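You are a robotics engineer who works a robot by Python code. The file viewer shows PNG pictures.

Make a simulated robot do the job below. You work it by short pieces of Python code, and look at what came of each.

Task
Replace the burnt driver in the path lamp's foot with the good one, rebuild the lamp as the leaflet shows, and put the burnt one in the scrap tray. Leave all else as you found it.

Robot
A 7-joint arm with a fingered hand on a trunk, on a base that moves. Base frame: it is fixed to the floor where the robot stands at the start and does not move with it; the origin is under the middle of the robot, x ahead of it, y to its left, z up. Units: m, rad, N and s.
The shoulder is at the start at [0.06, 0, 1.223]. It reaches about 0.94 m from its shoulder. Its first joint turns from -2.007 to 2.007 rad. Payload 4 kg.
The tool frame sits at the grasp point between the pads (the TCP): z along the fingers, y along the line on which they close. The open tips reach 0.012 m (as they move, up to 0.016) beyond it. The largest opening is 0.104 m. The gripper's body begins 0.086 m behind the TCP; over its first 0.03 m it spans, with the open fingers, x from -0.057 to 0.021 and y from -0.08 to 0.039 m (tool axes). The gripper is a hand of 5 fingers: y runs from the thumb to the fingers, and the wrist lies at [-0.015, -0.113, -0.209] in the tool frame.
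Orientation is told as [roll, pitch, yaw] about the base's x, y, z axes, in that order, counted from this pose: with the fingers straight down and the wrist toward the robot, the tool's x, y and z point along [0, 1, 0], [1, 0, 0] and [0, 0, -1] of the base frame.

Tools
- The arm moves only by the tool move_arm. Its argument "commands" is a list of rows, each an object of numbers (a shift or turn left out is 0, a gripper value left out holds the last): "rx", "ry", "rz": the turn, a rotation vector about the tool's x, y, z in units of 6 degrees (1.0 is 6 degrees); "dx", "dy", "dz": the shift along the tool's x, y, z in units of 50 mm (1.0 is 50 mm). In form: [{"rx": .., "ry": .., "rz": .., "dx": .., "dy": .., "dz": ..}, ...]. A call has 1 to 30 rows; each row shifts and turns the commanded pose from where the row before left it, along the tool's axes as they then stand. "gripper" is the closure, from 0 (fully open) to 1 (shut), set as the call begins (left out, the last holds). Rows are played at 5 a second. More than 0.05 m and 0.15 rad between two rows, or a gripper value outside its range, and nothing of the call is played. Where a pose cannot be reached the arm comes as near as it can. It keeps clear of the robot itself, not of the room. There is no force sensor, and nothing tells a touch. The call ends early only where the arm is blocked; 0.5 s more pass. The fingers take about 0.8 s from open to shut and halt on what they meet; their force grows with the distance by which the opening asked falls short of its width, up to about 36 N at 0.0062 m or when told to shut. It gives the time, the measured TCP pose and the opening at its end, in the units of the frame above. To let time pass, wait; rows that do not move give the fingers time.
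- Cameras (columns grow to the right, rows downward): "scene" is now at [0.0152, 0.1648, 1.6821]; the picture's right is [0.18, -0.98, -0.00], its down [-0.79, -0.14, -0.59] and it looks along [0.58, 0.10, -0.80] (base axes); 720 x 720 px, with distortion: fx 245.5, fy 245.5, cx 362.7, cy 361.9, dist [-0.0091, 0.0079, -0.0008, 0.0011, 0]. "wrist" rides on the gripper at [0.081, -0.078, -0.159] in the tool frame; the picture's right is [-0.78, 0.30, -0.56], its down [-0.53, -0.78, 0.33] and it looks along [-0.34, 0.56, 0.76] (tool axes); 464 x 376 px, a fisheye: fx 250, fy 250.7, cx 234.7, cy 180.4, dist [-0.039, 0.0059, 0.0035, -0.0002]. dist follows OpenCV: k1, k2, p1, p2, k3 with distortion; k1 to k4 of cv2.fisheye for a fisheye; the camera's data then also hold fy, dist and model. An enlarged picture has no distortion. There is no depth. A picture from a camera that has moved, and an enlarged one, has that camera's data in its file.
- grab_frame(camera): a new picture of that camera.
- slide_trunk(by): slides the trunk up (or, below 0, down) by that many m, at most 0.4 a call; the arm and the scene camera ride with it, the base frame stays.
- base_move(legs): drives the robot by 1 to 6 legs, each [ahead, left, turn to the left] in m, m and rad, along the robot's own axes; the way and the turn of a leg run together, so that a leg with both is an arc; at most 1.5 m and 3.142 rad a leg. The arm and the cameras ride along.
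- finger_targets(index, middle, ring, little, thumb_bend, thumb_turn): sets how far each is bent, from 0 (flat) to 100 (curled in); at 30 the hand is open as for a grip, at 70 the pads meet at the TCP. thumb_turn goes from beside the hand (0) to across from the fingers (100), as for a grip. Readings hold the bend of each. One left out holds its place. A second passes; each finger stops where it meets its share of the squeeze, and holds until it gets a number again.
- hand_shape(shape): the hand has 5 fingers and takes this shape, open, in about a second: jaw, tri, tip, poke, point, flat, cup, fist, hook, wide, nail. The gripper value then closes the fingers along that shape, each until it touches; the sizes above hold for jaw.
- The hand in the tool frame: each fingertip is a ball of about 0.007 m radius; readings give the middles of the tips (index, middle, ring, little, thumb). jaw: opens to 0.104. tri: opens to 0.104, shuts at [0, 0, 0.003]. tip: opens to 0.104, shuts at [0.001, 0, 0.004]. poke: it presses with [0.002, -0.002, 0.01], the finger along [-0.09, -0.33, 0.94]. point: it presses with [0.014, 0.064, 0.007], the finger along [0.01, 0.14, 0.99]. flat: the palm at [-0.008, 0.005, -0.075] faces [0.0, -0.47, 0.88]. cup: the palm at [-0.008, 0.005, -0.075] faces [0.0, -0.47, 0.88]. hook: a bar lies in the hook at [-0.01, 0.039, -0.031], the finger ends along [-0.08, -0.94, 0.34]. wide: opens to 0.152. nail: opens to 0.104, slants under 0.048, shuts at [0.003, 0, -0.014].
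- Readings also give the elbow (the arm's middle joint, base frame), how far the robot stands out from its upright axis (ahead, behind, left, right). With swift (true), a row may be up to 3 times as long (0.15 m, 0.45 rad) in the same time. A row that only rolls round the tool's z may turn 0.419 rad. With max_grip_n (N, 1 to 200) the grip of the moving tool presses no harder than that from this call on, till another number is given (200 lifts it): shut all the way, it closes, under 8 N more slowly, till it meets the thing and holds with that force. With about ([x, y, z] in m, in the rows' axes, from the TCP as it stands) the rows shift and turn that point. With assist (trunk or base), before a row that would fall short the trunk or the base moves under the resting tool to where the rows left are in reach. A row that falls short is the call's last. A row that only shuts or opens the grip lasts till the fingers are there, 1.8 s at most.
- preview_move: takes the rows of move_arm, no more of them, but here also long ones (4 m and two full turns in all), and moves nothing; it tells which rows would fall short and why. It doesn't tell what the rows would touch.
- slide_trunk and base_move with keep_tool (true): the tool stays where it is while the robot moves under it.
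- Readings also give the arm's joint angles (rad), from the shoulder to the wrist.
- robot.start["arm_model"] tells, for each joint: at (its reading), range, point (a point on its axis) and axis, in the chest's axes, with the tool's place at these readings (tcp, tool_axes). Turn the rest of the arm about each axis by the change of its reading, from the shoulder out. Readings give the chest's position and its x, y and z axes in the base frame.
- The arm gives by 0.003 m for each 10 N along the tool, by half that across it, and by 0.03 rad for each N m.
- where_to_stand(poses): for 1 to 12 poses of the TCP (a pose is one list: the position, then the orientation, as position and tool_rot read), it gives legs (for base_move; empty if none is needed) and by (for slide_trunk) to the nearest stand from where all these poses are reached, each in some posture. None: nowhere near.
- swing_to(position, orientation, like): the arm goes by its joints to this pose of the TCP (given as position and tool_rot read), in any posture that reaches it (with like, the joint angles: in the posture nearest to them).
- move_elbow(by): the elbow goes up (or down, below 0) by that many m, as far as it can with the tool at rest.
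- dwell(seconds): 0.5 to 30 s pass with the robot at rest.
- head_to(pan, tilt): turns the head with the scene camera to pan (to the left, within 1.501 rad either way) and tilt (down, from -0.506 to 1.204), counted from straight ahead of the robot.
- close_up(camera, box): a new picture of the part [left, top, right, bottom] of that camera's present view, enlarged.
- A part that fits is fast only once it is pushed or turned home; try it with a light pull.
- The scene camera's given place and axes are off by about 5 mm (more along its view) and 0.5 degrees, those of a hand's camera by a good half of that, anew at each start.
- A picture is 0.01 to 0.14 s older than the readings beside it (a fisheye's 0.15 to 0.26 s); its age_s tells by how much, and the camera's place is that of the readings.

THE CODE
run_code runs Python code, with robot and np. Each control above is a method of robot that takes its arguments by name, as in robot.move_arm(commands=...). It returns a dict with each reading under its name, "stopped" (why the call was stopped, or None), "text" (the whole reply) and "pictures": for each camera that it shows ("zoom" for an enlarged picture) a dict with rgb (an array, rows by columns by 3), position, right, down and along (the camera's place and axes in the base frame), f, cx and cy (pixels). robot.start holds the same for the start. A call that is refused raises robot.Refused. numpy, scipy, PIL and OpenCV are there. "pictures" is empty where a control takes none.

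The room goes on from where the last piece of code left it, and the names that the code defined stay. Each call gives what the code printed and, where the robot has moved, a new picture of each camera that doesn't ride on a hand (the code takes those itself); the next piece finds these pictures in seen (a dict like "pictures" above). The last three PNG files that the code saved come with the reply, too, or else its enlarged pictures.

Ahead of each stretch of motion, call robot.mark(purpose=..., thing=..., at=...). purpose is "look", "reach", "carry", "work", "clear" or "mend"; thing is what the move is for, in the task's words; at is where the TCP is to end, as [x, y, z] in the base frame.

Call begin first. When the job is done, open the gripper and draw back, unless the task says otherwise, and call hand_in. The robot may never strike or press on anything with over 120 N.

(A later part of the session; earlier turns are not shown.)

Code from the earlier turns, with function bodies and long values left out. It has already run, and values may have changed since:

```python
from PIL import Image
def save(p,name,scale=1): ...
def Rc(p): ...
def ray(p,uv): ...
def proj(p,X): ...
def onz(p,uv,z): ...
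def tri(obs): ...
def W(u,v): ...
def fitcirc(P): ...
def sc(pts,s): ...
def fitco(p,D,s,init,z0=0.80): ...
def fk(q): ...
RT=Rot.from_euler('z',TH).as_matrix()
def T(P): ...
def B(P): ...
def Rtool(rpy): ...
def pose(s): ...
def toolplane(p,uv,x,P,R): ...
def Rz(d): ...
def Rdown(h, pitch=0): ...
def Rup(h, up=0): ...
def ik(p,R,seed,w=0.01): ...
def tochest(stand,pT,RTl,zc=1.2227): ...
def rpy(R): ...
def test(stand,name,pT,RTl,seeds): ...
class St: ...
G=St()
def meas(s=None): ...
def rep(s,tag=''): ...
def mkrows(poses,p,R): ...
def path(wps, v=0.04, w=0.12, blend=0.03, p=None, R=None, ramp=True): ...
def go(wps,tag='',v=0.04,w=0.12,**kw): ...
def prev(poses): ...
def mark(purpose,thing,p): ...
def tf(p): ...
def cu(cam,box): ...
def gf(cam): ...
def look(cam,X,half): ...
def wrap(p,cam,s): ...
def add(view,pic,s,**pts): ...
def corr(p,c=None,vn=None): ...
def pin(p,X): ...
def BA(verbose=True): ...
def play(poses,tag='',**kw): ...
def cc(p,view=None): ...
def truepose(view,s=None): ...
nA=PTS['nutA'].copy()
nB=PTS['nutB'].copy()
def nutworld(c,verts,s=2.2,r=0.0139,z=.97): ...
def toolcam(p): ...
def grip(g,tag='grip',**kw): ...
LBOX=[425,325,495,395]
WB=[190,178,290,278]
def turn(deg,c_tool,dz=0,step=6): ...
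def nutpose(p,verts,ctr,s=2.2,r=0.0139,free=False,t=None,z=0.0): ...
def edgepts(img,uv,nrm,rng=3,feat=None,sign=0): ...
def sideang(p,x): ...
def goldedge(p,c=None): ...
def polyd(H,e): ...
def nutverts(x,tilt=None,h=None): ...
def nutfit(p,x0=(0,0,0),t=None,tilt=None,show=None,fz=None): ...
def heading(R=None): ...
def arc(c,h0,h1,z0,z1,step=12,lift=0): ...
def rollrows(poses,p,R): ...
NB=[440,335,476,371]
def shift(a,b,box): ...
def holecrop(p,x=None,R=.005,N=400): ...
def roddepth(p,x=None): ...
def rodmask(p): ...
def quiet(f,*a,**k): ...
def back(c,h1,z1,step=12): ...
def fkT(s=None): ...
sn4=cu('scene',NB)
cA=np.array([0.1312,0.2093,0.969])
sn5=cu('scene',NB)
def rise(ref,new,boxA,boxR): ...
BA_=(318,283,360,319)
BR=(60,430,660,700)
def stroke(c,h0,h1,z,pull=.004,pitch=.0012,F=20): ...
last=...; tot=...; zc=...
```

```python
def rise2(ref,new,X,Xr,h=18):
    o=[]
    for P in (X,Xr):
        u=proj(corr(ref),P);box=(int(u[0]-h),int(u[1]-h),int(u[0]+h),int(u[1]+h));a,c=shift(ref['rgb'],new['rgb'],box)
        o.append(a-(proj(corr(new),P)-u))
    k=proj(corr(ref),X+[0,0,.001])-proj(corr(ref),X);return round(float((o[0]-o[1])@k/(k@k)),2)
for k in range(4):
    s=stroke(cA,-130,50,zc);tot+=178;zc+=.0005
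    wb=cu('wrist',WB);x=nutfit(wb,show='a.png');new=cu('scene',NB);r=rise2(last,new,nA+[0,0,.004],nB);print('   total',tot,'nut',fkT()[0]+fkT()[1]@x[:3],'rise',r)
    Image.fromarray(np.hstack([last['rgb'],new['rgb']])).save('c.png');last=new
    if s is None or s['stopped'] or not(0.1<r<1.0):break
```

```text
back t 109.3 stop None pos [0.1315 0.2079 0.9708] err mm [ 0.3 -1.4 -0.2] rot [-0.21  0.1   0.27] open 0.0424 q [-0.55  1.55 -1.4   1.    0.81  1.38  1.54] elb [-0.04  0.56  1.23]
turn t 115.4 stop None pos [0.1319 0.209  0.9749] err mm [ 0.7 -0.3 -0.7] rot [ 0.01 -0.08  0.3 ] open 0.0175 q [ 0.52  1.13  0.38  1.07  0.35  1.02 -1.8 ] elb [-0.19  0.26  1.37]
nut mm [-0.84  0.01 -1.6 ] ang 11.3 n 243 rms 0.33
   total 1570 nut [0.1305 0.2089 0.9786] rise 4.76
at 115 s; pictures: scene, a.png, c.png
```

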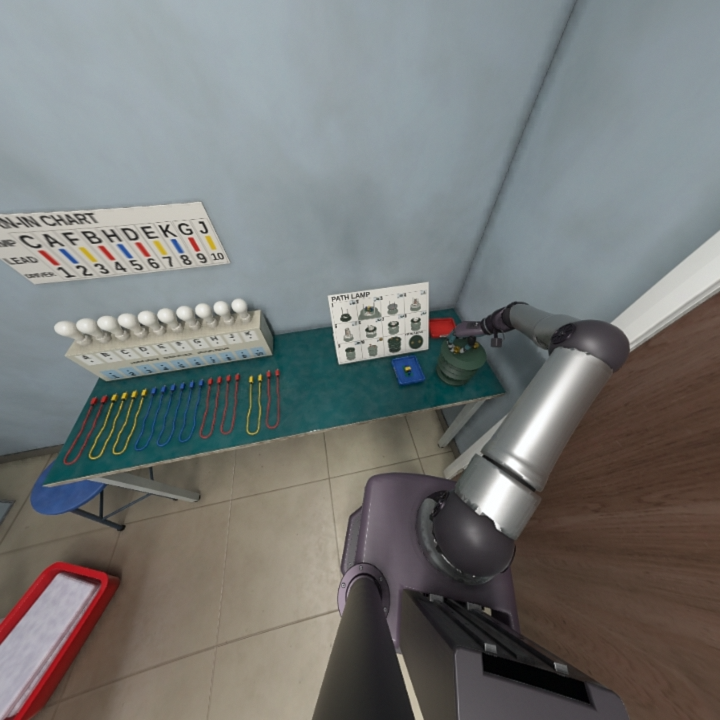

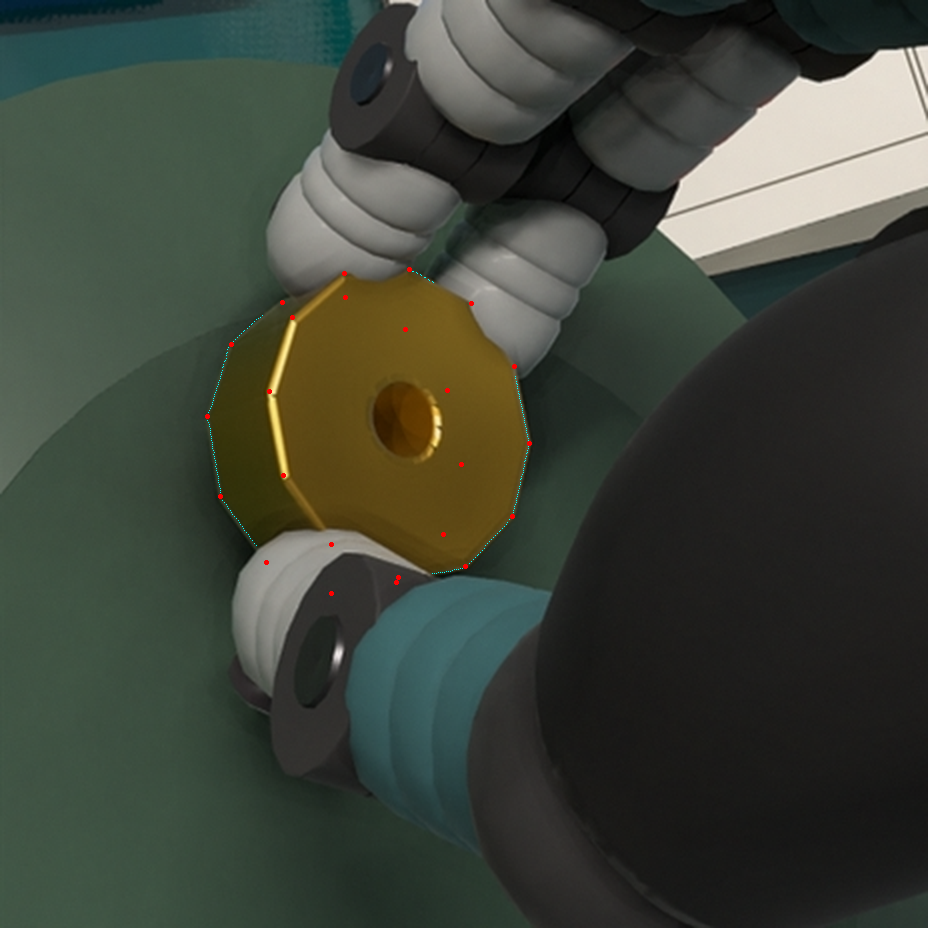

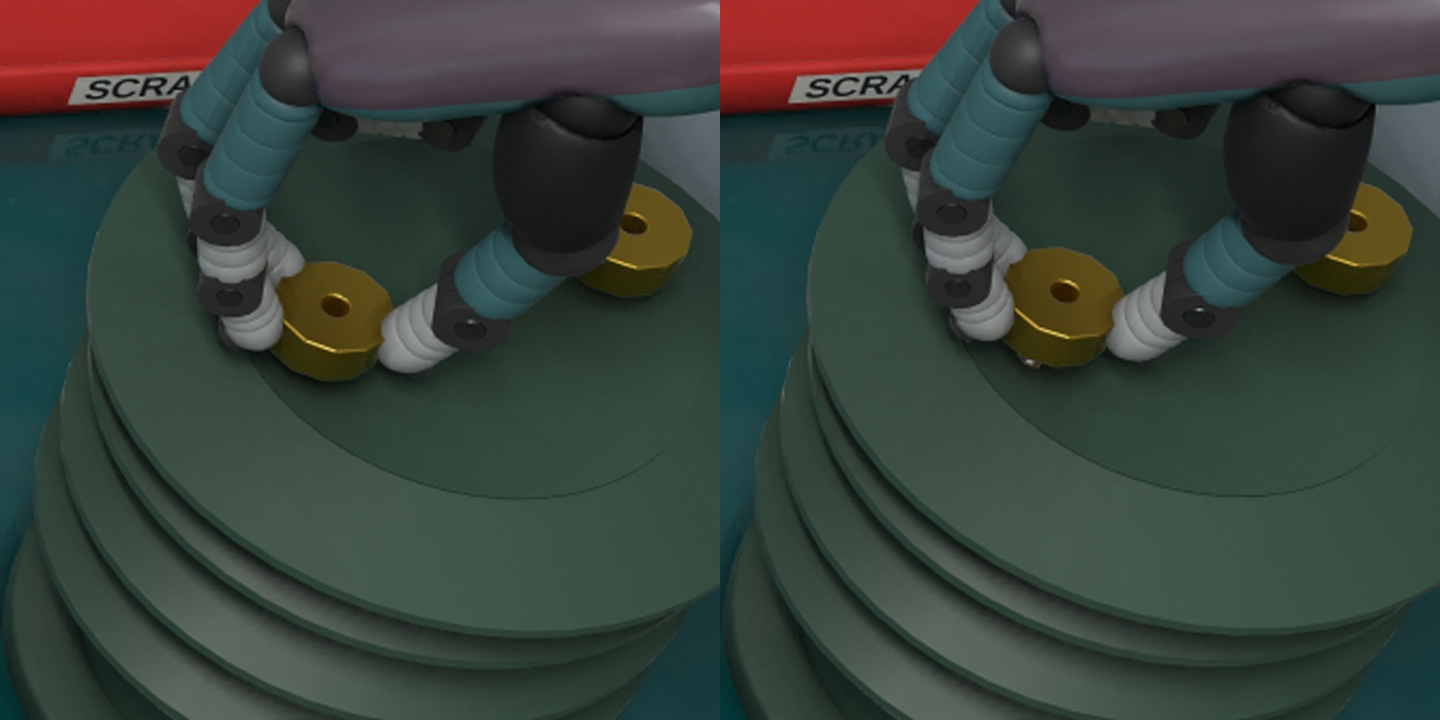

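```python
offA=(G.p.copy(),G.R.copy(),x.copy())
PA=np.array([0.075,0.53,0.8165])
mark('carry','left nut of the path lamp',PA)
def smooth(wps,v=.04,w=.12,it=2):
    ps=path(wps,v,w);P=np.array([G.p]+[p for p,_ in ps])
    for _ in range(it):
        Q=P.copy();Q[1:-1]=.25*P[:-2]+.5*P[1:-1]+.25*P[2:];P=Q
    return [(P[i+1],ps[i][1]) for i in range(len(ps))]
def flow(wps,tag='',v=.04,w=.12,it=1,**kw): return play(smooth(wps,v,w,it),tag,**kw)
flow([(G.p+[0,0,.03],None,.015),([.11,.33,1.0],Rdown(25)),([.075,.52,.88],Rdown(0)),(PA+[0,0,.015],Rdown(0),.025),(PA,Rdown(0),.006)],'place')
print(fkT()[0]);save(cu('wrist',WB),'a.png',2);sl=cu('scene',LBOX);save(sl,'b.png',1.5)
```

```text
place t 119.4 stop None pos [0.0759 0.5286 0.8142] err mm [ 0.9 -1.4 -2.3] rot [-0.29  0.   -0.01] open 0.0174 q [ 0.34  1.45  0.8   1.92  0.48 -0.8  -1.26] elb [-0.13  0.28  1.27]
[0.0741 0.5284 0.8137]
at 119 s; pictures: scene, a.png, b.png
```

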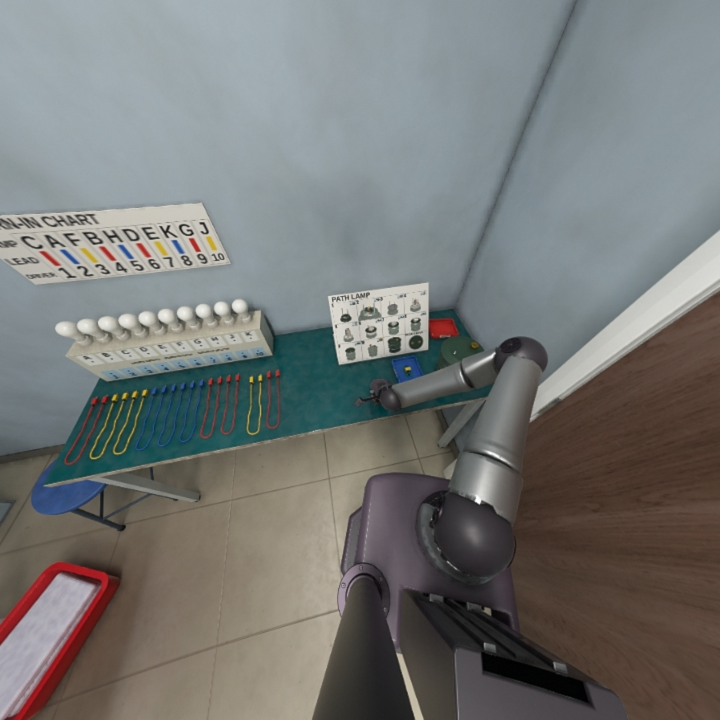

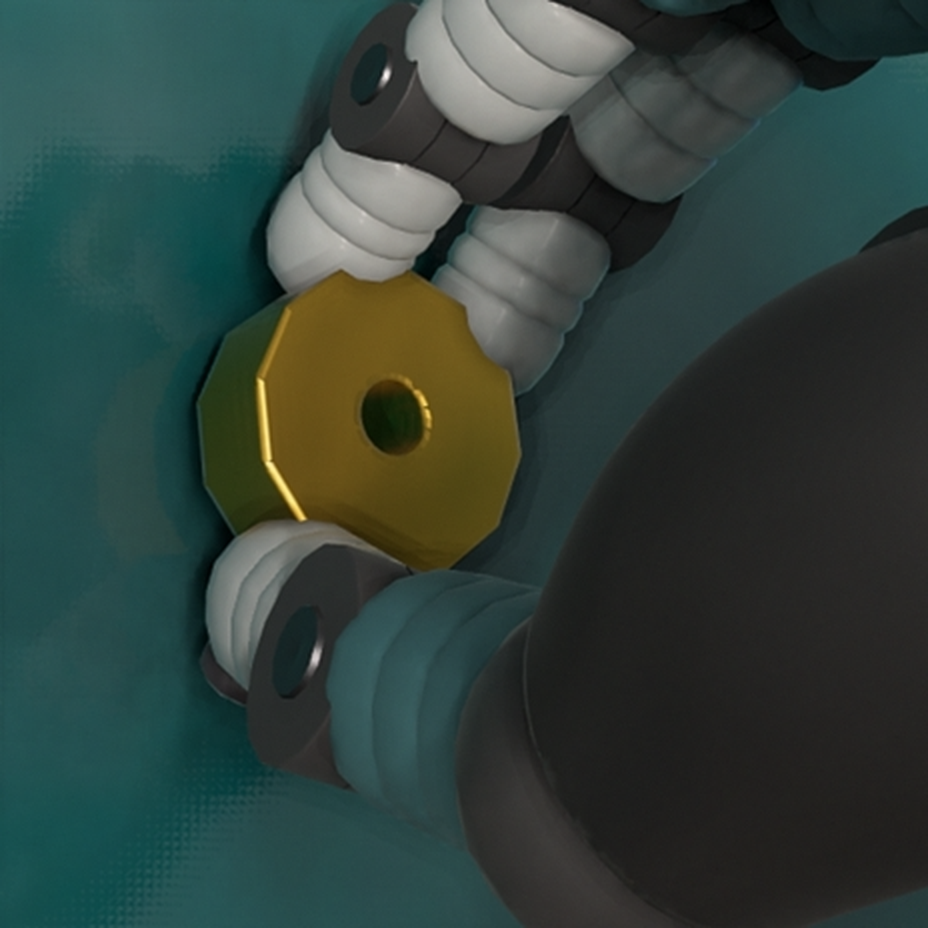

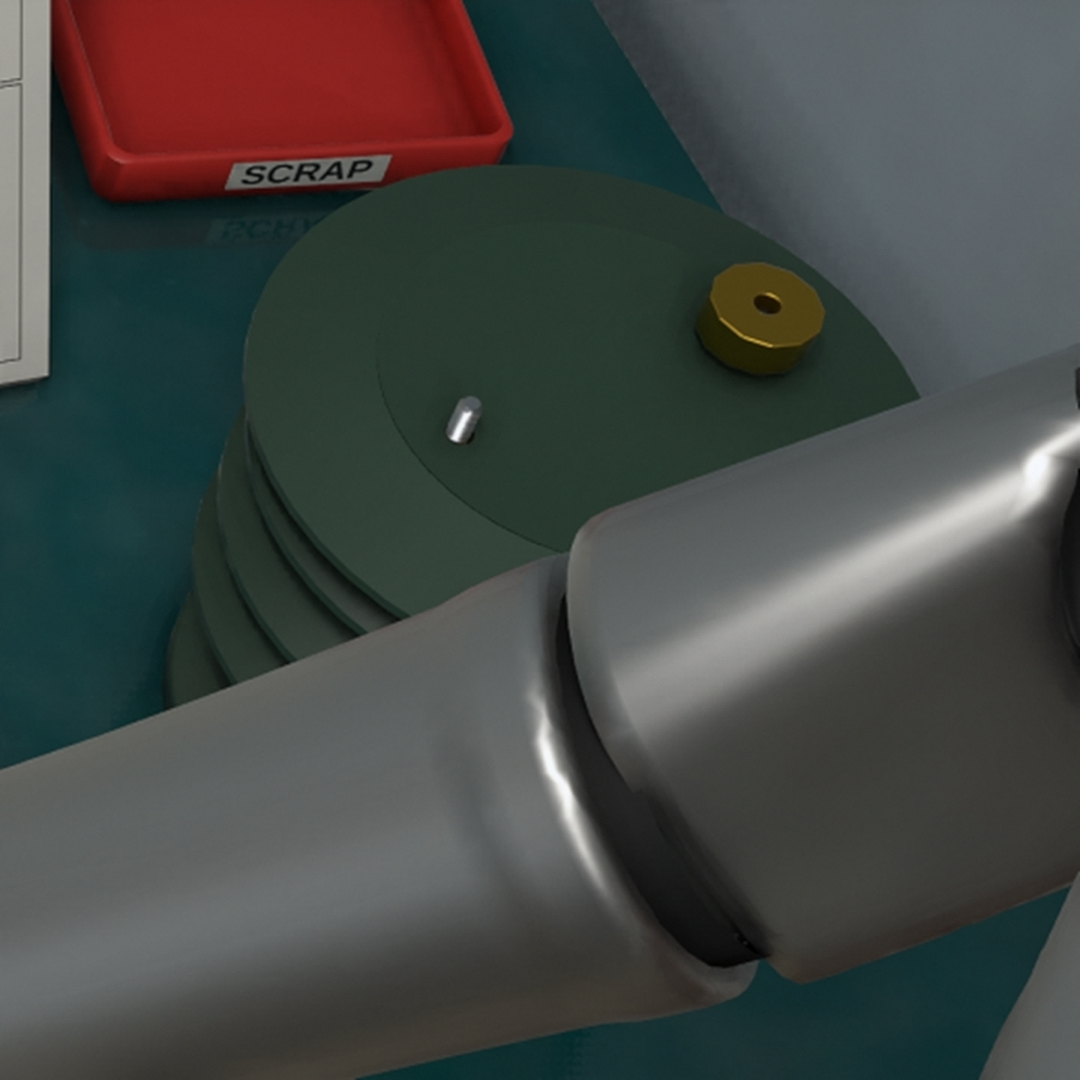

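```python
go([(G.p+[0,0,-.002],None,.003)],'dn');print(fkT()[0])
mark('clear','left nut of the path lamp',G.p+[0,0,.05])
grip(0.6,'open');wpa=cu('wrist',WB);xa=nutfit(wpa,show='b.png');nutA_tab=fkT()[0]+fkT()[1]@xa[:3];cmdA_tab=G.p+G.R@xa[:3];print(nutA_tab,cmdA_tab)
cB=cA+(nB-nA);cB[2]=0
ps=smooth([(G.p+[0,0,.04],None,.03),([.10,.42,1.0],Rdown(-45)),(cB+[0,.04,1.01],Rdown(-115)),(cB+[0,0,.99],Rdown(-130),.02)],w=.14)
prev(ps[1::3]+[ps[-1]]+arc(cB,-130,35,.969,.969,step=25)+arc(cB,35,-140,.969,.969,step=25))
```

```text
dn t 119.8 stop None pos [0.076  0.5288 0.814 ] err mm [ 1.  -1.2 -0.5] rot [-0.29  0.   -0.12] open 0.0174 q [ 0.34  1.45  0.8   1.92  0.48 -0.8  -1.26] elb [-0.13  0.28  1.27]
[0.0746 0.5277 0.8131]
open t 121.2 stop None pos [0.0748 0.5282 0.813 ] err mm [-0.2 -1.8 -1.5] rot [-0.29  0.   -0.01] open 0.0427 q [ 0.34  1.45  0.8   1.92  0.48 -0.8  -1.26] elb [-0.13  0.28  1.27]
   tips [[0.0095, 0.0279, 0.0045], [-0.0083, 0.0281, 0.0045], [-0.0254, -0.0062, -0.0577], [-0.037, -0.008, -0.0637], [-0.0006, -0.0299, 0.0027]] [54.0, 54.0, 96.0, 97.0, 54.0, 100.0]
nut mm [-1.14  0.38 -2.23] ang 16.1 n 388 rms 0.48
[0.0749 0.5279 0.8143] [0.0754 0.5289 0.8167]
every row is in reach
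fingertips at the last pose, as now bent (base frame): [[0.79, -0.084, 0.964], [0.772, -0.082, 0.964], [0.759, -0.046, 1.024], [0.747, -0.044, 1.031], [0.786, -0.027, 0.965]]
at 121 s; pictures: scene, b.png
```

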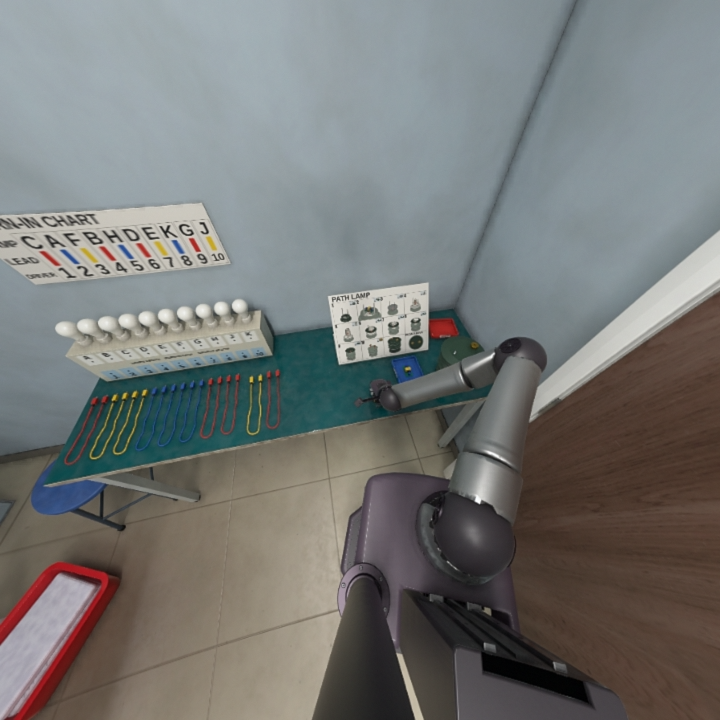

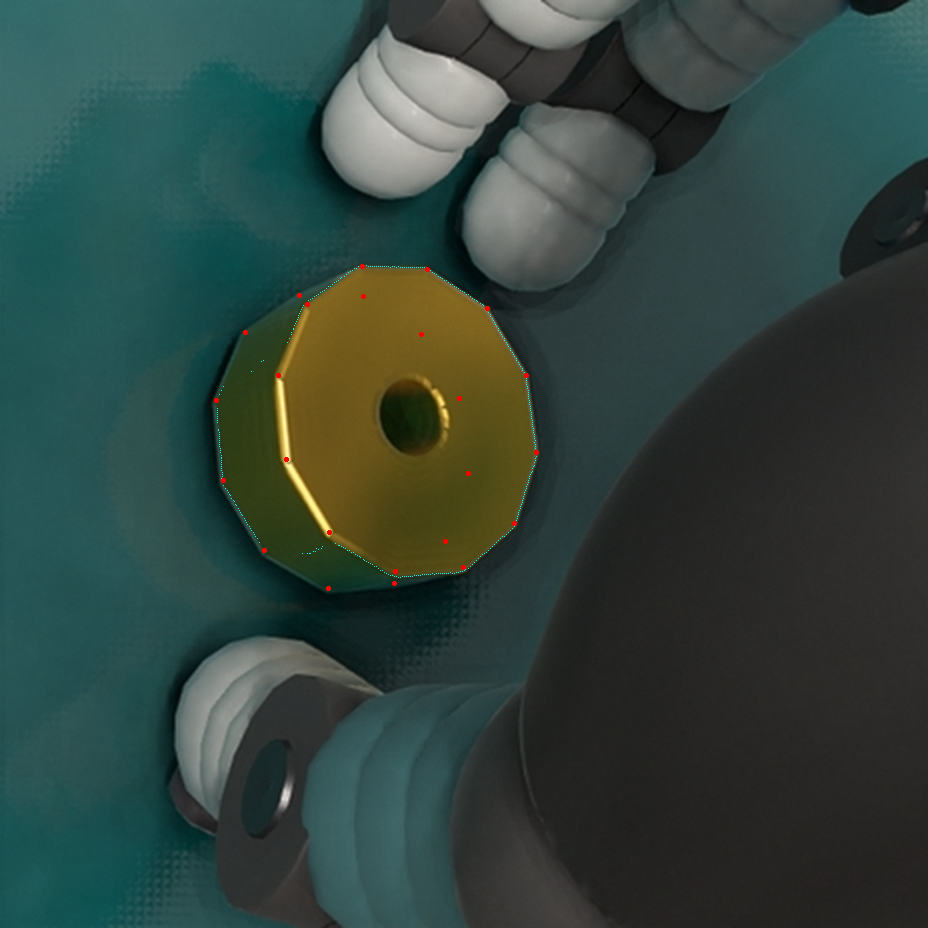

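```python
mark('reach','right nut of the path lamp',cB+[0,0,.969])
play(ps,'toB')
w=look('wrist',nB,50);x=nutfit(w,(0,0,.02),show='a.png');print(fkT()[0],fkT()[0]+fkT()[1]@x[:3],G.p+G.R@x[:3])
t=toolcam(w);save(gf('wrist'),'b.png',2)
```

```text
toB t 125.6 stop None pos [0.1385 0.1269 0.9877] err mm [-3.5  0.5 -2.3] rot [0.06 0.25 0.04] open 0.0427 q [ 0.34  1.35  0.84  0.75  1.73 -1.64 -0.98] elb [-0.13  0.28  1.3 ]
nut mm [ 3.1  -1.13 20.27] ang 13.3 n 300 rms 0.2
[0.1383 0.1274 0.9895] [0.1413 0.1262 0.9693] [0.1452 0.1253 0.9697]
at 126 s; pictures: scene, a.png, b.png
```

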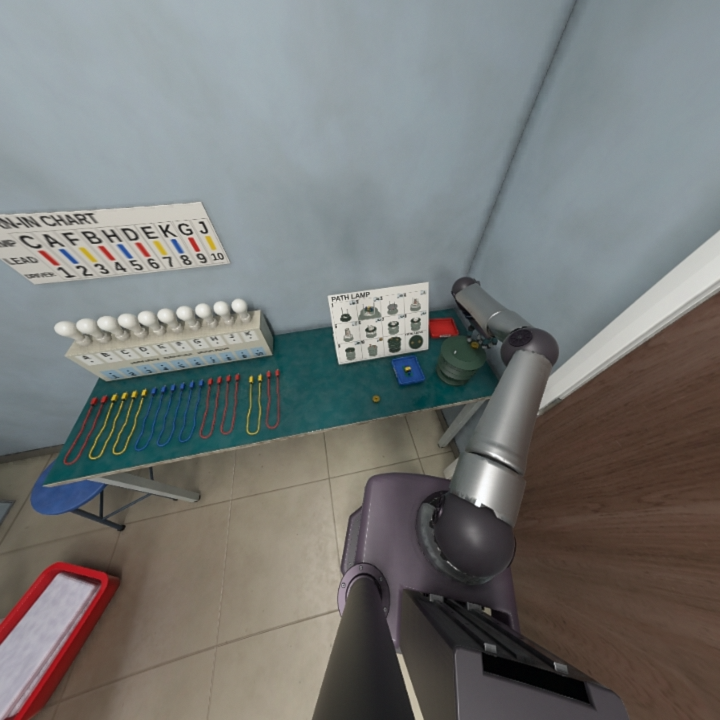

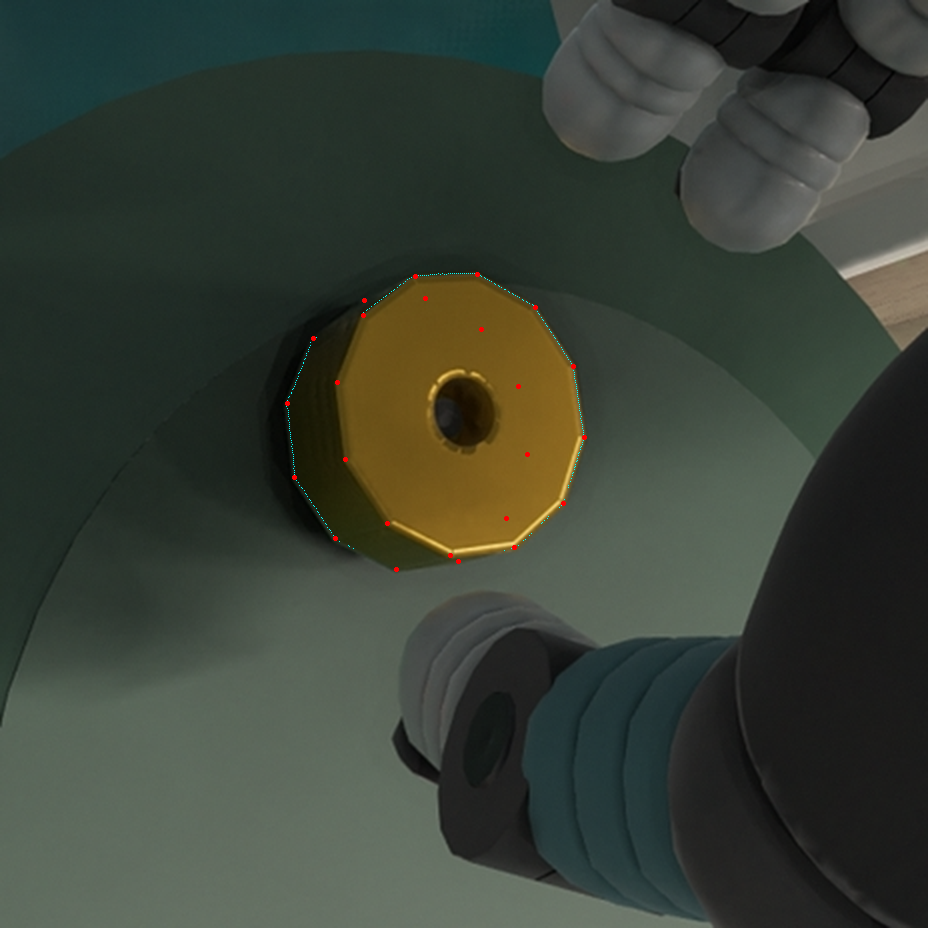

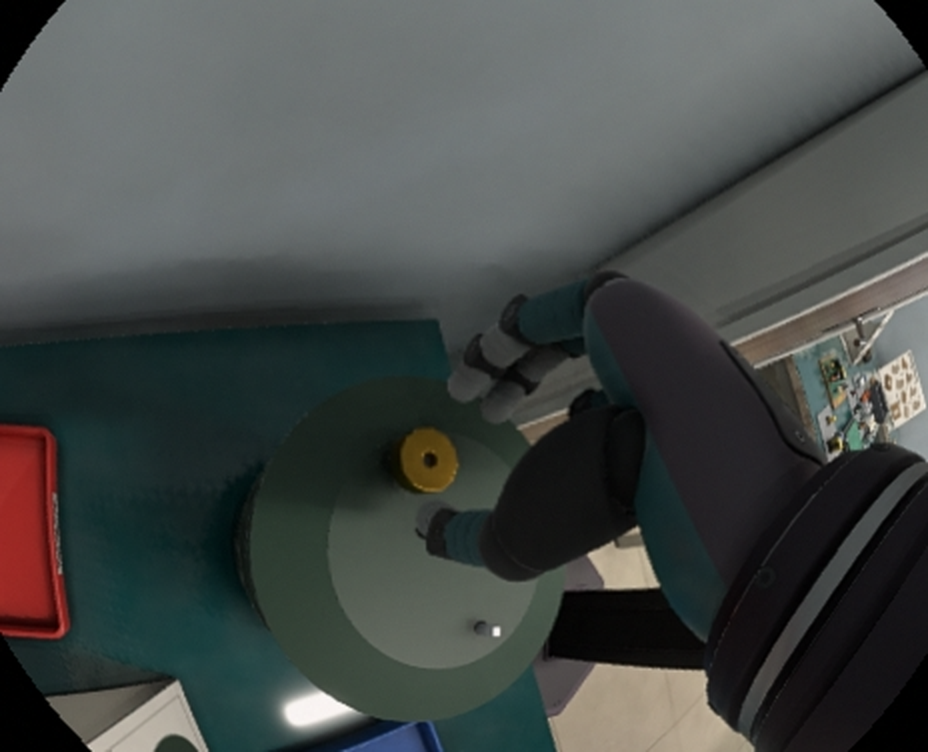

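```python
tg=G.p+G.R@(x[:3]-[-.0005,0,-.0005])
go([(tg+[0,0,.006],None,.012),(tg,None,.004)],'down')
w=cu('wrist',WB);x=nutfit(w,show='a.png');print(fkT()[0],fkT()[0]+fkT()[1]@x[:3],G.p+G.R@x[:3])
```

```text
down t 127.5 stop None pos [0.1457 0.1251 0.9669] err mm [ 0.2  0.2 -2.3] rot [-0.1   0.23  0.16] open 0.0427 q [ 0.32  1.4   0.83  0.69  1.72 -1.62 -0.99] elb [-0.12  0.28  1.28]
nut mm [-3.91  0.37 -0.52] ang 13.1 n 238 rms 0.19
[0.1437 0.1248 0.9691] [0.1405 0.127  0.9697] [0.1423 0.1272 0.9698]
at 127 s; pictures: scene, a.png
```

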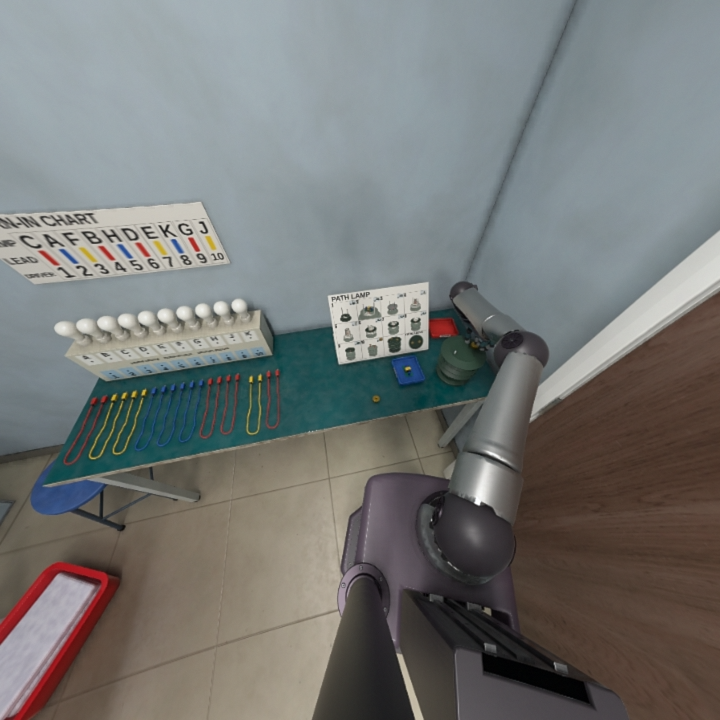

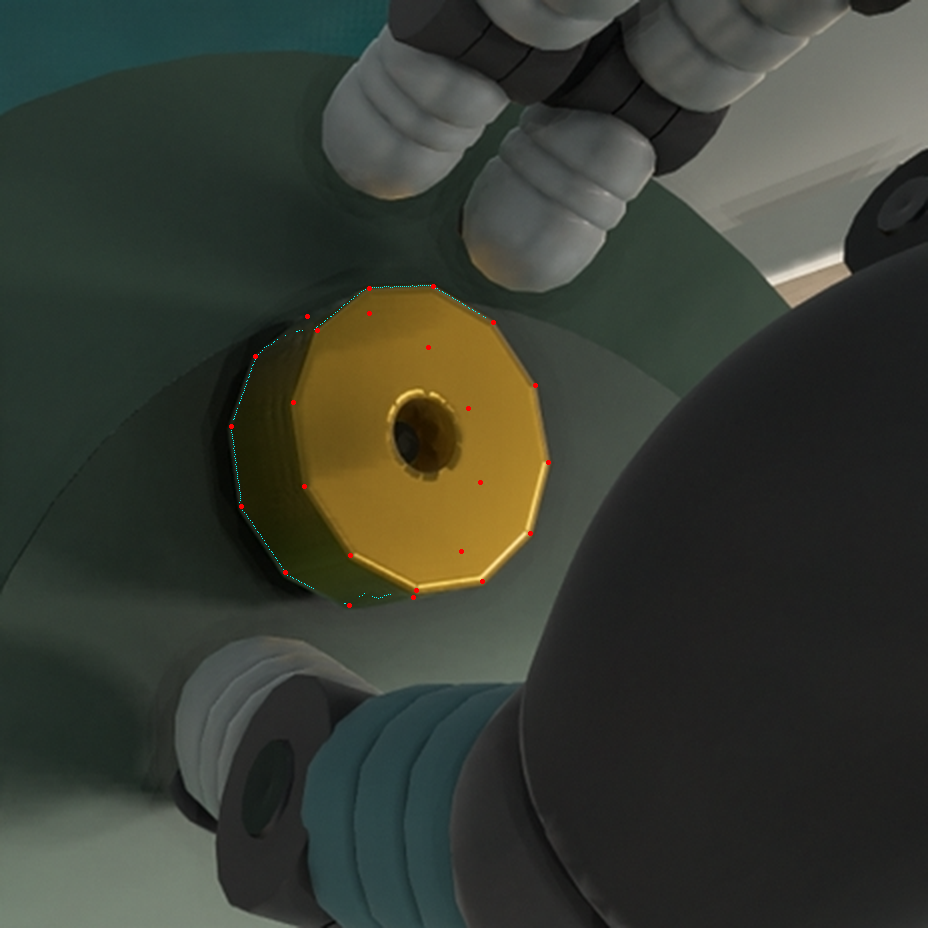

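```python
cB=np.array([0.1421,0.1268,0.9688])
mark('work','right nut of the path lamp',cB)
go([(cB,None,.004)],'ctr')
grip(1.0,max_grip_n=20)
w=cu('wrist',WB);x=nutfit(w)
sB0=cu('scene',LBOX)
play(turn(165,np.zeros(3),.0008,step=8),'turn')
wb=cu('wrist',WB);x=nutfit(wb,show='a.png');print(fkT()[0],fkT()[0]+fkT()[1]@x[:3])
sB1=cu('scene',LBOX);Image.fromarray(np.hstack([sB0['rgb'],sB1['rgb']])).save('c.png');totB=165
```

```text
ctr t 128.1 stop None pos [0.1425 0.127  0.968 ] err mm [ 0.4  0.2 -0.8] rot [-0.1   0.23  0.16] open 0.0427 q [ 0.33  1.39  0.84  0.73  1.72 -1.62 -0.97] elb [-0.13  0.28  1.28]
grip t 129.8 stop None pos [0.1425 0.1273 0.968 ] err mm [ 0.4  0.5 -0.8] rot [-0.03  0.32  0.16] open 0.0221 q [ 0.33  1.39  0.84  0.73  1.72 -1.62 -0.97] elb [-0.13  0.28  1.28]
   tips [[0.0091, 0.0167, 0.0037], [-0.0093, 0.0154, 0.0033], [-0.0248, -0.0074, -0.0577], [-0.037, -0.0079, -0.0658], [0.0003, -0.0195, 0.0035]] [63.0, 64.0, 97.0, 98.0, 61.0, 100.0]
nut mm [ 1.02 -0.84 -1.42] ang 13.5 n 145 rms 0.26
turn t 133.9 stop None pos [0.1432 0.1259 0.9683] err mm [ 1.1 -0.9 -1.3] rot [ -0.03  -0.43 -45.04] open 0.0198 q [ 0.99  1.55  1.4   1.3   1.56 -0.77 -3.01] elb [-0.32  0.16  1.23]
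nut mm [-0.25  0.48 -0.78] ang 13.0 n 236 rms 0.3
[0.142  0.1277 0.968 ] [0.1424 0.1273 0.9688]
at 134 s; pictures: scene, a.png, c.png
```

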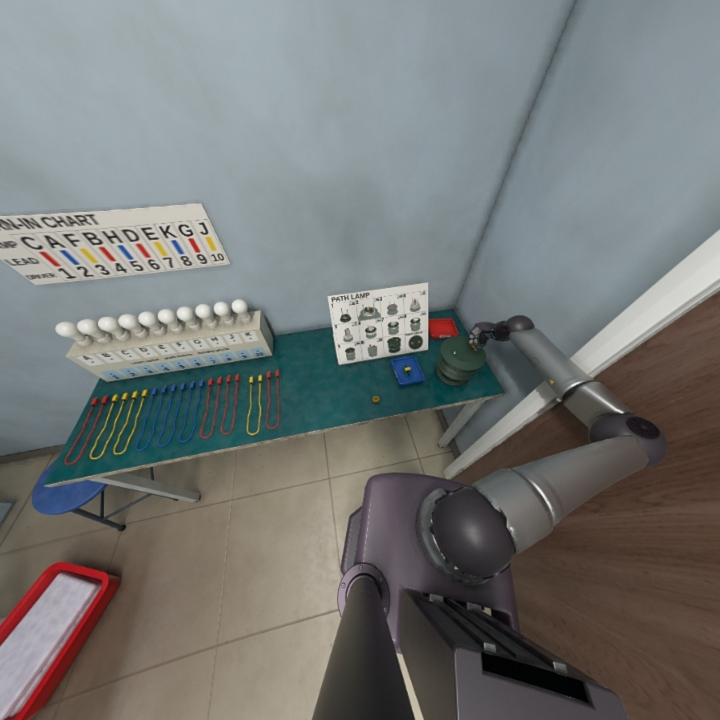

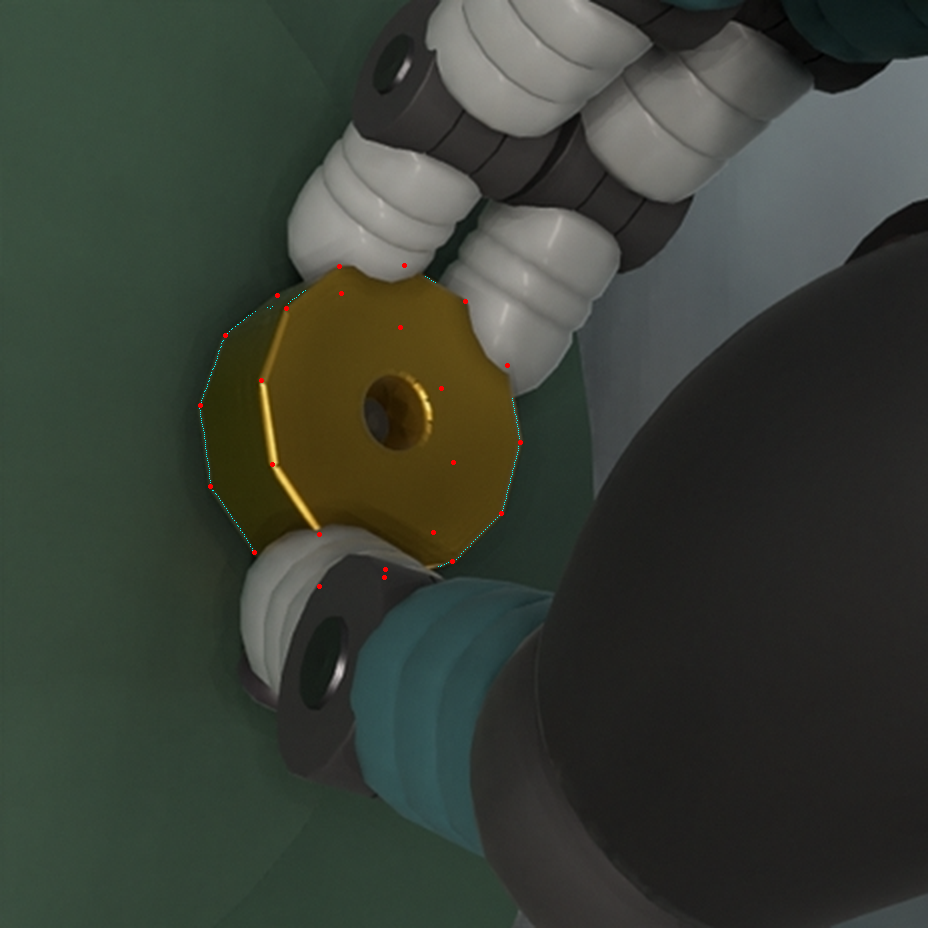

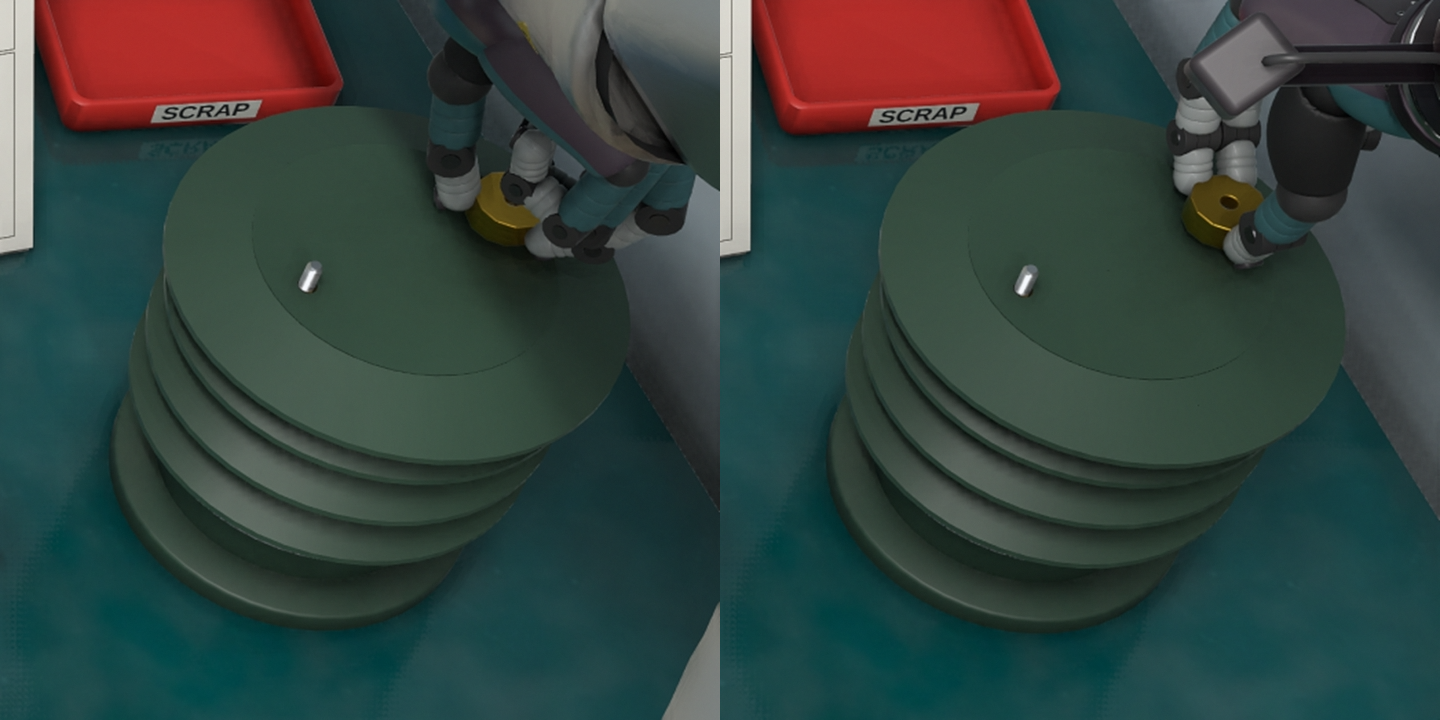

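```python
print(G.s['text'][:600]);totB=120
pm,Rm=meas();G.R=Rdown(heading(Rm));G.p=cB+[0,0,.0005];print(heading())
def chestT(s=None):
    s=s or G.s;return G.cp+[0,0,0.187-s['trunk travel left (down, up)'][1]]
def ikT(p,R,seed,w=.01): return ik(G.cR.T@(np.array(p)-chestT()),G.cR.T@R,np.array(seed,float),w)
HAND=np.array([[0,.036,.011],[0,-.038,.011],[.024,.05,-.076],[-.058,.045,-.076],[-.058,-.05,-.12],[.1,-.095,-.175],[.1,-.06,-.15],[-.06,-.11,-.2],[0,-.07,-.02]])
def simswing(qa,qb,n=11):
    for a in np.linspace(0,1,n):
        t,R,J=fk(qa+(qb-qa)*a);t=G.cR@t+chestT();R=G.cR@R;J=J@G.cR.T+chestT();H=HAND@R.T+t
        print(round(a,1),'tcp',np.round(t,3),'minY',round(H[:,1].min(),3),'minZ',round(H[:,2].min(),3),'maxX',round(H[:,0].max(),3),'wrist',np.round(J[6],2),'elb',np.round(J[3],2))
pa=np.array([.13,.17,1.05]);qa,e=ikT(pa,Rdown(-20),G.s['joint angles']);print(qa,e)
pb=np.array([.135,.15,1.05]);qb,e=ikT(pb,Rdown(-100),[-0.55,1.4,-1.2,1.0,0.82,1.0,1.0]);print(qb,e)
simswing(qa,qb)
```

```text
time_s: 133.9
position: [0.7846, -0.0549, 0.9683]
tool_rot: [-0.002, -0.007, 0.598]
opening: 0.0198
shape: tri
bend: [63.0, 64.0, 100.0, 100.0, 62.0, 100.0]
fingertips: [[0.0079, 0.0164, 0.0048], [-0.0082, 0.0158, 0.0042], [-0.025, -0.0032, -0.0643], [-0.0369, -0.0049, -0.0705], [-0.0021, -0.0175, 0.0022]]
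joint angles: [0.991, 1.548, 1.403, 1.297, 1.555, -0.766, -3.014]
elbow: [0.4309, -0.3515, 1.2323]
out of reach, approached as far as the arm can: row 17 (row 17: joint 7 at its end (1 is at the shoulder); short by 0.0 m and 0.14 rad)
joints allow a turn about the tool's z of: [2.443, 0.0]
t
-10.037123851176764
[ 1.0188  1.355   1.4424  1.5016  1.4719 -0.8832 -2.5861] 0.00011414163923596276
[-0.5261  1.3285 -1.3189  1.1877  0.7388  0.9968  0.9395] 2.4876815288876968e-05
0.0 tcp [0.13 0.17 1.05] minY 0.1 minZ 1.039 maxX 0.185 wrist [0.06 0.18 1.2 ] elb [-0.33  0.17  1.3 ]
0.1 tcp [0.155 0.201 0.961] minY 0.123 minZ 0.949 maxX 0.21 wrist [0.08 0.21 1.12] elb [-0.28  0.18  1.3 ]
0.2 tcp [0.16  0.226 0.884] minY 0.142 minZ 0.871 maxX 0.213 wrist [0.09 0.23 1.04] elb [-0.23  0.2   1.3 ]
0.3 tcp [0.15  0.241 0.824] minY 0.153 minZ 0.809 maxX 0.202 wrist [0.08 0.24 0.98] elb [-0.18  0.23  1.3 ]
0.4 tcp [0.132 0.243 0.783] minY 0.151 minZ 0.767 maxX 0.183 wrist [0.07 0.24 0.94] elb [-0.14  0.27  1.3 ]
0.5 tcp [0.111 0.232 0.766] minY 0.138 minZ 0.747 maxX 0.164 wrist [0.05 0.22 0.93] elb [-0.11  0.31  1.3 ]
0.6 tcp [0.096 0.21  0.773] minY 0.117 minZ 0.751 maxX 0.15 wrist [0.05 0.2  0.94] elb [-0.08  0.35  1.3 ]
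0.7 tcp [0.09  0.184 0.806] minY 0.094 minZ 0.783 maxX 0.165 wrist [0.06 0.18 0.97] elb [-0.06  0.4   1.3 ]
0.8 tcp [0.096 0.159 0.864] minY 0.079 minZ 0.842 maxX 0.191 wrist [0.08 0.17 1.03] elb [-0.05  0.45  1.3 ]
0.9 tcp [0.113 0.145 0.946] minY 0.083 minZ 0.929 maxX 0.22 wrist [0.11 0.19 1.11] elb [-0.05  0.5   1.31]
1.0 tcp [0.135 0.15  1.05 ] minY 0.097 minZ 1.039 maxX 0.25 wrist [0.13 0.22 1.2 ] elb [-0.05  0.55  1.31]
at 134 s; pictures: none, as the robot has not moved
```

```python
pa=np.array([.09,.24,1.10])
for ha,hb in((-35,-35),(-50,-25)):
    qa,e=ikT(pa,Rdown(ha),G.s['joint angles']);print(qa,e)
    pb=np.array([.11,.2,1.09]);qb,e=ikT(pb,Rdown(hb),[0.3,0.9,0.2,1.6,0.82,0.2,-1.0]);print(qb,e)
    simswing(qa,qb,7)
```

```text
[ 1.0505  1.2022  1.5299  1.7832  1.3535 -1.1063 -2.039 ] 0.00022021445648108607
[-0.1119  0.6197 -0.4083  1.6494  0.6456  0.3119 -0.4781] 0.0003398898243294657
0.0 tcp [0.09 0.24 1.1 ] minY 0.167 minZ 1.089 maxX 0.145 wrist [0.02 0.27 1.25] elb [-0.34  0.18  1.35]
0.2 tcp [0.128 0.259 1.038] minY 0.188 minZ 1.025 maxX 0.18 wrist [0.05 0.29 1.19] elb [-0.28  0.21  1.38]
0.3 tcp [0.147 0.265 0.996] minY 0.197 minZ 0.981 maxX 0.196 wrist [0.07 0.3  1.14] elb [-0.24  0.25  1.41]
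0.5 tcp [0.152 0.259 0.98 ] minY 0.191 minZ 0.964 maxX 0.2 wrist [0.07 0.29 1.12] elb [-0.2   0.3   1.44]
0.7 tcp [0.148 0.243 0.991] minY 0.174 minZ 0.976 maxX 0.197 wrist [0.07 0.27 1.14] elb [-0.18  0.35  1.46]
0.8 tcp [0.134 0.221 1.029] minY 0.151 minZ 1.016 maxX 0.186 wrist [0.06 0.25 1.18] elb [-0.18  0.4   1.49]
1.0 tcp [0.11 0.2  1.09] minY 0.127 minZ 1.079 maxX 0.165 wrist [0.04 0.23 1.24] elb [-0.19  0.45  1.51]
[ 0.9716  1.1628  1.4915  1.7695  1.3165 -1.2522 -1.7445] 0.000251024517323098
[ 0.0985  0.5999 -0.1779  1.6341  0.6463  0.3304 -0.7123] 0.00021112710915924311
0.0 tcp [0.09 0.24 1.1 ] minY 0.168 minZ 1.089 maxX 0.14 wrist [0.03 0.28 1.25] elb [-0.32  0.19  1.36]
0.2 tcp [0.133 0.245 1.061] minY 0.177 minZ 1.045 maxX 0.178 wrist [0.06 0.3  1.2 ] elb [-0.28  0.22  1.39]
0.3 tcp [0.16  0.245 1.034] minY 0.18 minZ 1.017 maxX 0.201 wrist [0.07 0.29 1.17] elb [-0.25  0.25  1.42]
0.5 tcp [0.171 0.242 1.024] minY 0.176 minZ 1.005 maxX 0.211 wrist [0.08 0.28 1.16] elb [-0.22  0.29  1.45]
0.7 tcp [0.166 0.232 1.029] minY 0.166 minZ 1.011 maxX 0.208 wrist [0.07 0.26 1.17] elb [-0.21  0.33  1.47]
0.8 tcp [0.146 0.218 1.051] minY 0.149 minZ 1.036 maxX 0.193 wrist [0.06 0.24 1.2 ] elb [-0.2   0.37  1.49]
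1.0 tcp [0.11 0.2  1.09] minY 0.128 minZ 1.079 maxX 0.165 wrist [0.04 0.22 1.24] elb [-0.21  0.41  1.51]
at 134 s; pictures: none, as the robot has not moved
```

```python
mark('mend','right nut of the path lamp',[.11,.2,1.11])
grip(0.6,'open')
pa=np.array([.09,.24,1.12]);pb=np.array([.11,.2,1.11])
flow([(G.p+[0,0,.03],Rdown(-18),.025),(pa,Rdown(-50))],'up')
qb,e=ikT(pb,Rdown(-25),[0.1,0.6,-0.18,1.63,0.65,0.33,-0.71]);print(qb)
def swing(p,R,like):
    s=robot.swing_to(position=[float(v) for v in B(p)],orientation=[float(v) for v in rpy(RT@R)],like=[float(v) for v in like]);G.p,G.R=np.array(p,float),R;rep(s,'swing');return s
s=swing(pb,Rdown(-25),qb);print(s['text'][-300:])
```

```text
open t 135.6 stop None pos [0.1415 0.1261 0.9676] err mm [-0.6 -0.7 -1.7] rot [-0.1   0.08 -0.06] open 0.0435 q [ 0.99  1.55  1.4   1.3   1.56 -0.77 -3.01] elb [-0.32  0.16  1.23]
   tips [[0.0093, 0.0279, 0.0044], [-0.0085, 0.0277, 0.0046], [-0.0252, -0.006, -0.0569], [-0.037, -0.0077, -0.0629], [0.0, -0.0288, 0.0031]] [54.0, 54.0, 96.0, 97.0, 52.0, 100.0]
up t 137.7 stop None pos [0.0882 0.2379 1.1162] err mm [-1.8 -2.1 -3.8] rot [-0.1  -0.15 -0.26] open 0.0433 q [ 0.98  1.08  1.47  1.76  1.39 -1.21 -1.75] elb [-0.32  0.21  1.39]
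[ 0.0667  0.5691 -0.2211  1.62    0.6175  0.3793 -0.6708]
swing t 141.1 stop None pos [0.1098 0.2003 1.1099] err mm [-0.2  0.3 -0.1] rot [0.28 0.06 0.01] open 0.0433 q [ 0.08  0.56 -0.21  1.62  0.6   0.38 -0.65] elb [-0.22  0.42  1.52]
183]
trunk travel left (down, up): [-0.803, 0.187]
robot x, y, heading: [0.0838, -0.1727, 0.392]
stands out: [0.699, 0.276, 0.276, 0.276]
chest position: [0.0857, -0.1752, 1.2237]
chest axes: [[0.9247, 0.3806, -0.0016], [-0.3806, 0.9247, -0.0004], [0.0014, 0.001, 1.0]]
head pan, tilt: [0.176, 0.935]
at 141 s; pictures: scene
```

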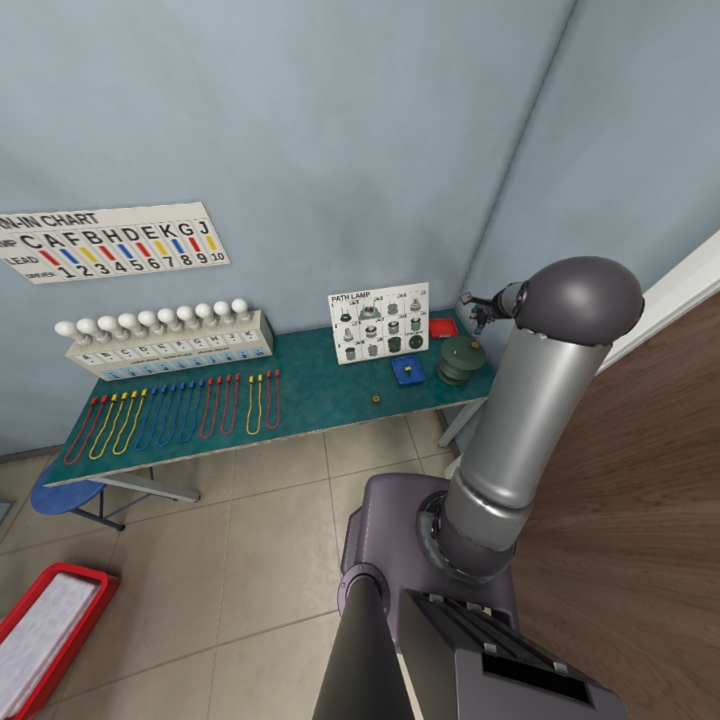

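```python
mark('work','right nut of the path lamp',cB)
zc=.9688
ps=smooth([(cB+[0,.005,.035],Rdown(-120)),(np.r_[cB[:2],zc+.008],Rdown(-135),.012),(np.r_[cB[:2],zc],Rdown(-135),.005)],w=.14)
play(ps,'toB')
w=cu('wrist',WB);x=nutfit(w,show='a.png');print(fkT()[0],fkT()[0]+fkT()[1]@x[:3],G.p+G.R@x[:3])
if np.abs(x[:2]).max()<.002 and G.s['joint angles'][5]>0:
    grip(1.0,max_grip_n=20)
    play(turn(170,np.zeros(3),.0008,step=8.3),'turn');totB+=170
    wb=cu('wrist',WB);x=nutfit(wb,show='b.png');print(fkT()[0],fkT()[0]+fkT()[1]@x[:3])
    NBB=[455,328,491,364];last=cu('scene',NBB);save(last,'c.png')
```

```text
toB t 145.0 stop None pos [0.1421 0.1273 0.9687] err mm [-0.   0.5 -0.1] rot [-0.04  0.2   0.  ] open 0.0433 q [-0.24  1.52 -1.21  0.65  0.59  1.45  1.7 ] elb [-0.04  0.45  1.24]
nut mm [1.21 0.03 3.5 ] ang 7.5 n 242 rms 0.23
[0.14   0.1269 0.9702] [0.1408 0.126  0.9667] [0.1429 0.1259 0.9653]
grip t 147.6 stop None pos [0.1419 0.1275 0.9685] err mm [-0.2  0.7 -0.3] rot [-0.08  0.24  0.  ] open 0.0185 q [-0.24  1.52 -1.21  0.65  0.59  1.45  1.7 ] elb [-0.04  0.46  1.24]
   tips [[0.0083, 0.0157, 0.0035], [-0.0094, 0.0137, 0.003], [-0.0256, -0.0059, -0.0647], [-0.0377, -0.0057, -0.0708], [-0.0002, -0.0192, 0.002]] [63.0, 65.0, 100.0, 100.0, 61.0, 100.0]
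turn t 152.6 stop None pos [0.1437 0.1248 0.9697] err mm [ 1.6 -2.   0.1] rot [-0.39 -0.34  0.4 ] open 0.0185 q [ 0.64  1.27  0.57  0.85  0.12  0.99 -1.54] elb [-0.21  0.22  1.32]
nut mm [ 0.56 -0.1   0.77] ang 10.2 n 233 rms 0.3
[0.1428 0.1258 0.972 ] [0.1424 0.1262 0.9712]
at 153 s; pictures: scene, a.png, b.png, c.png
```

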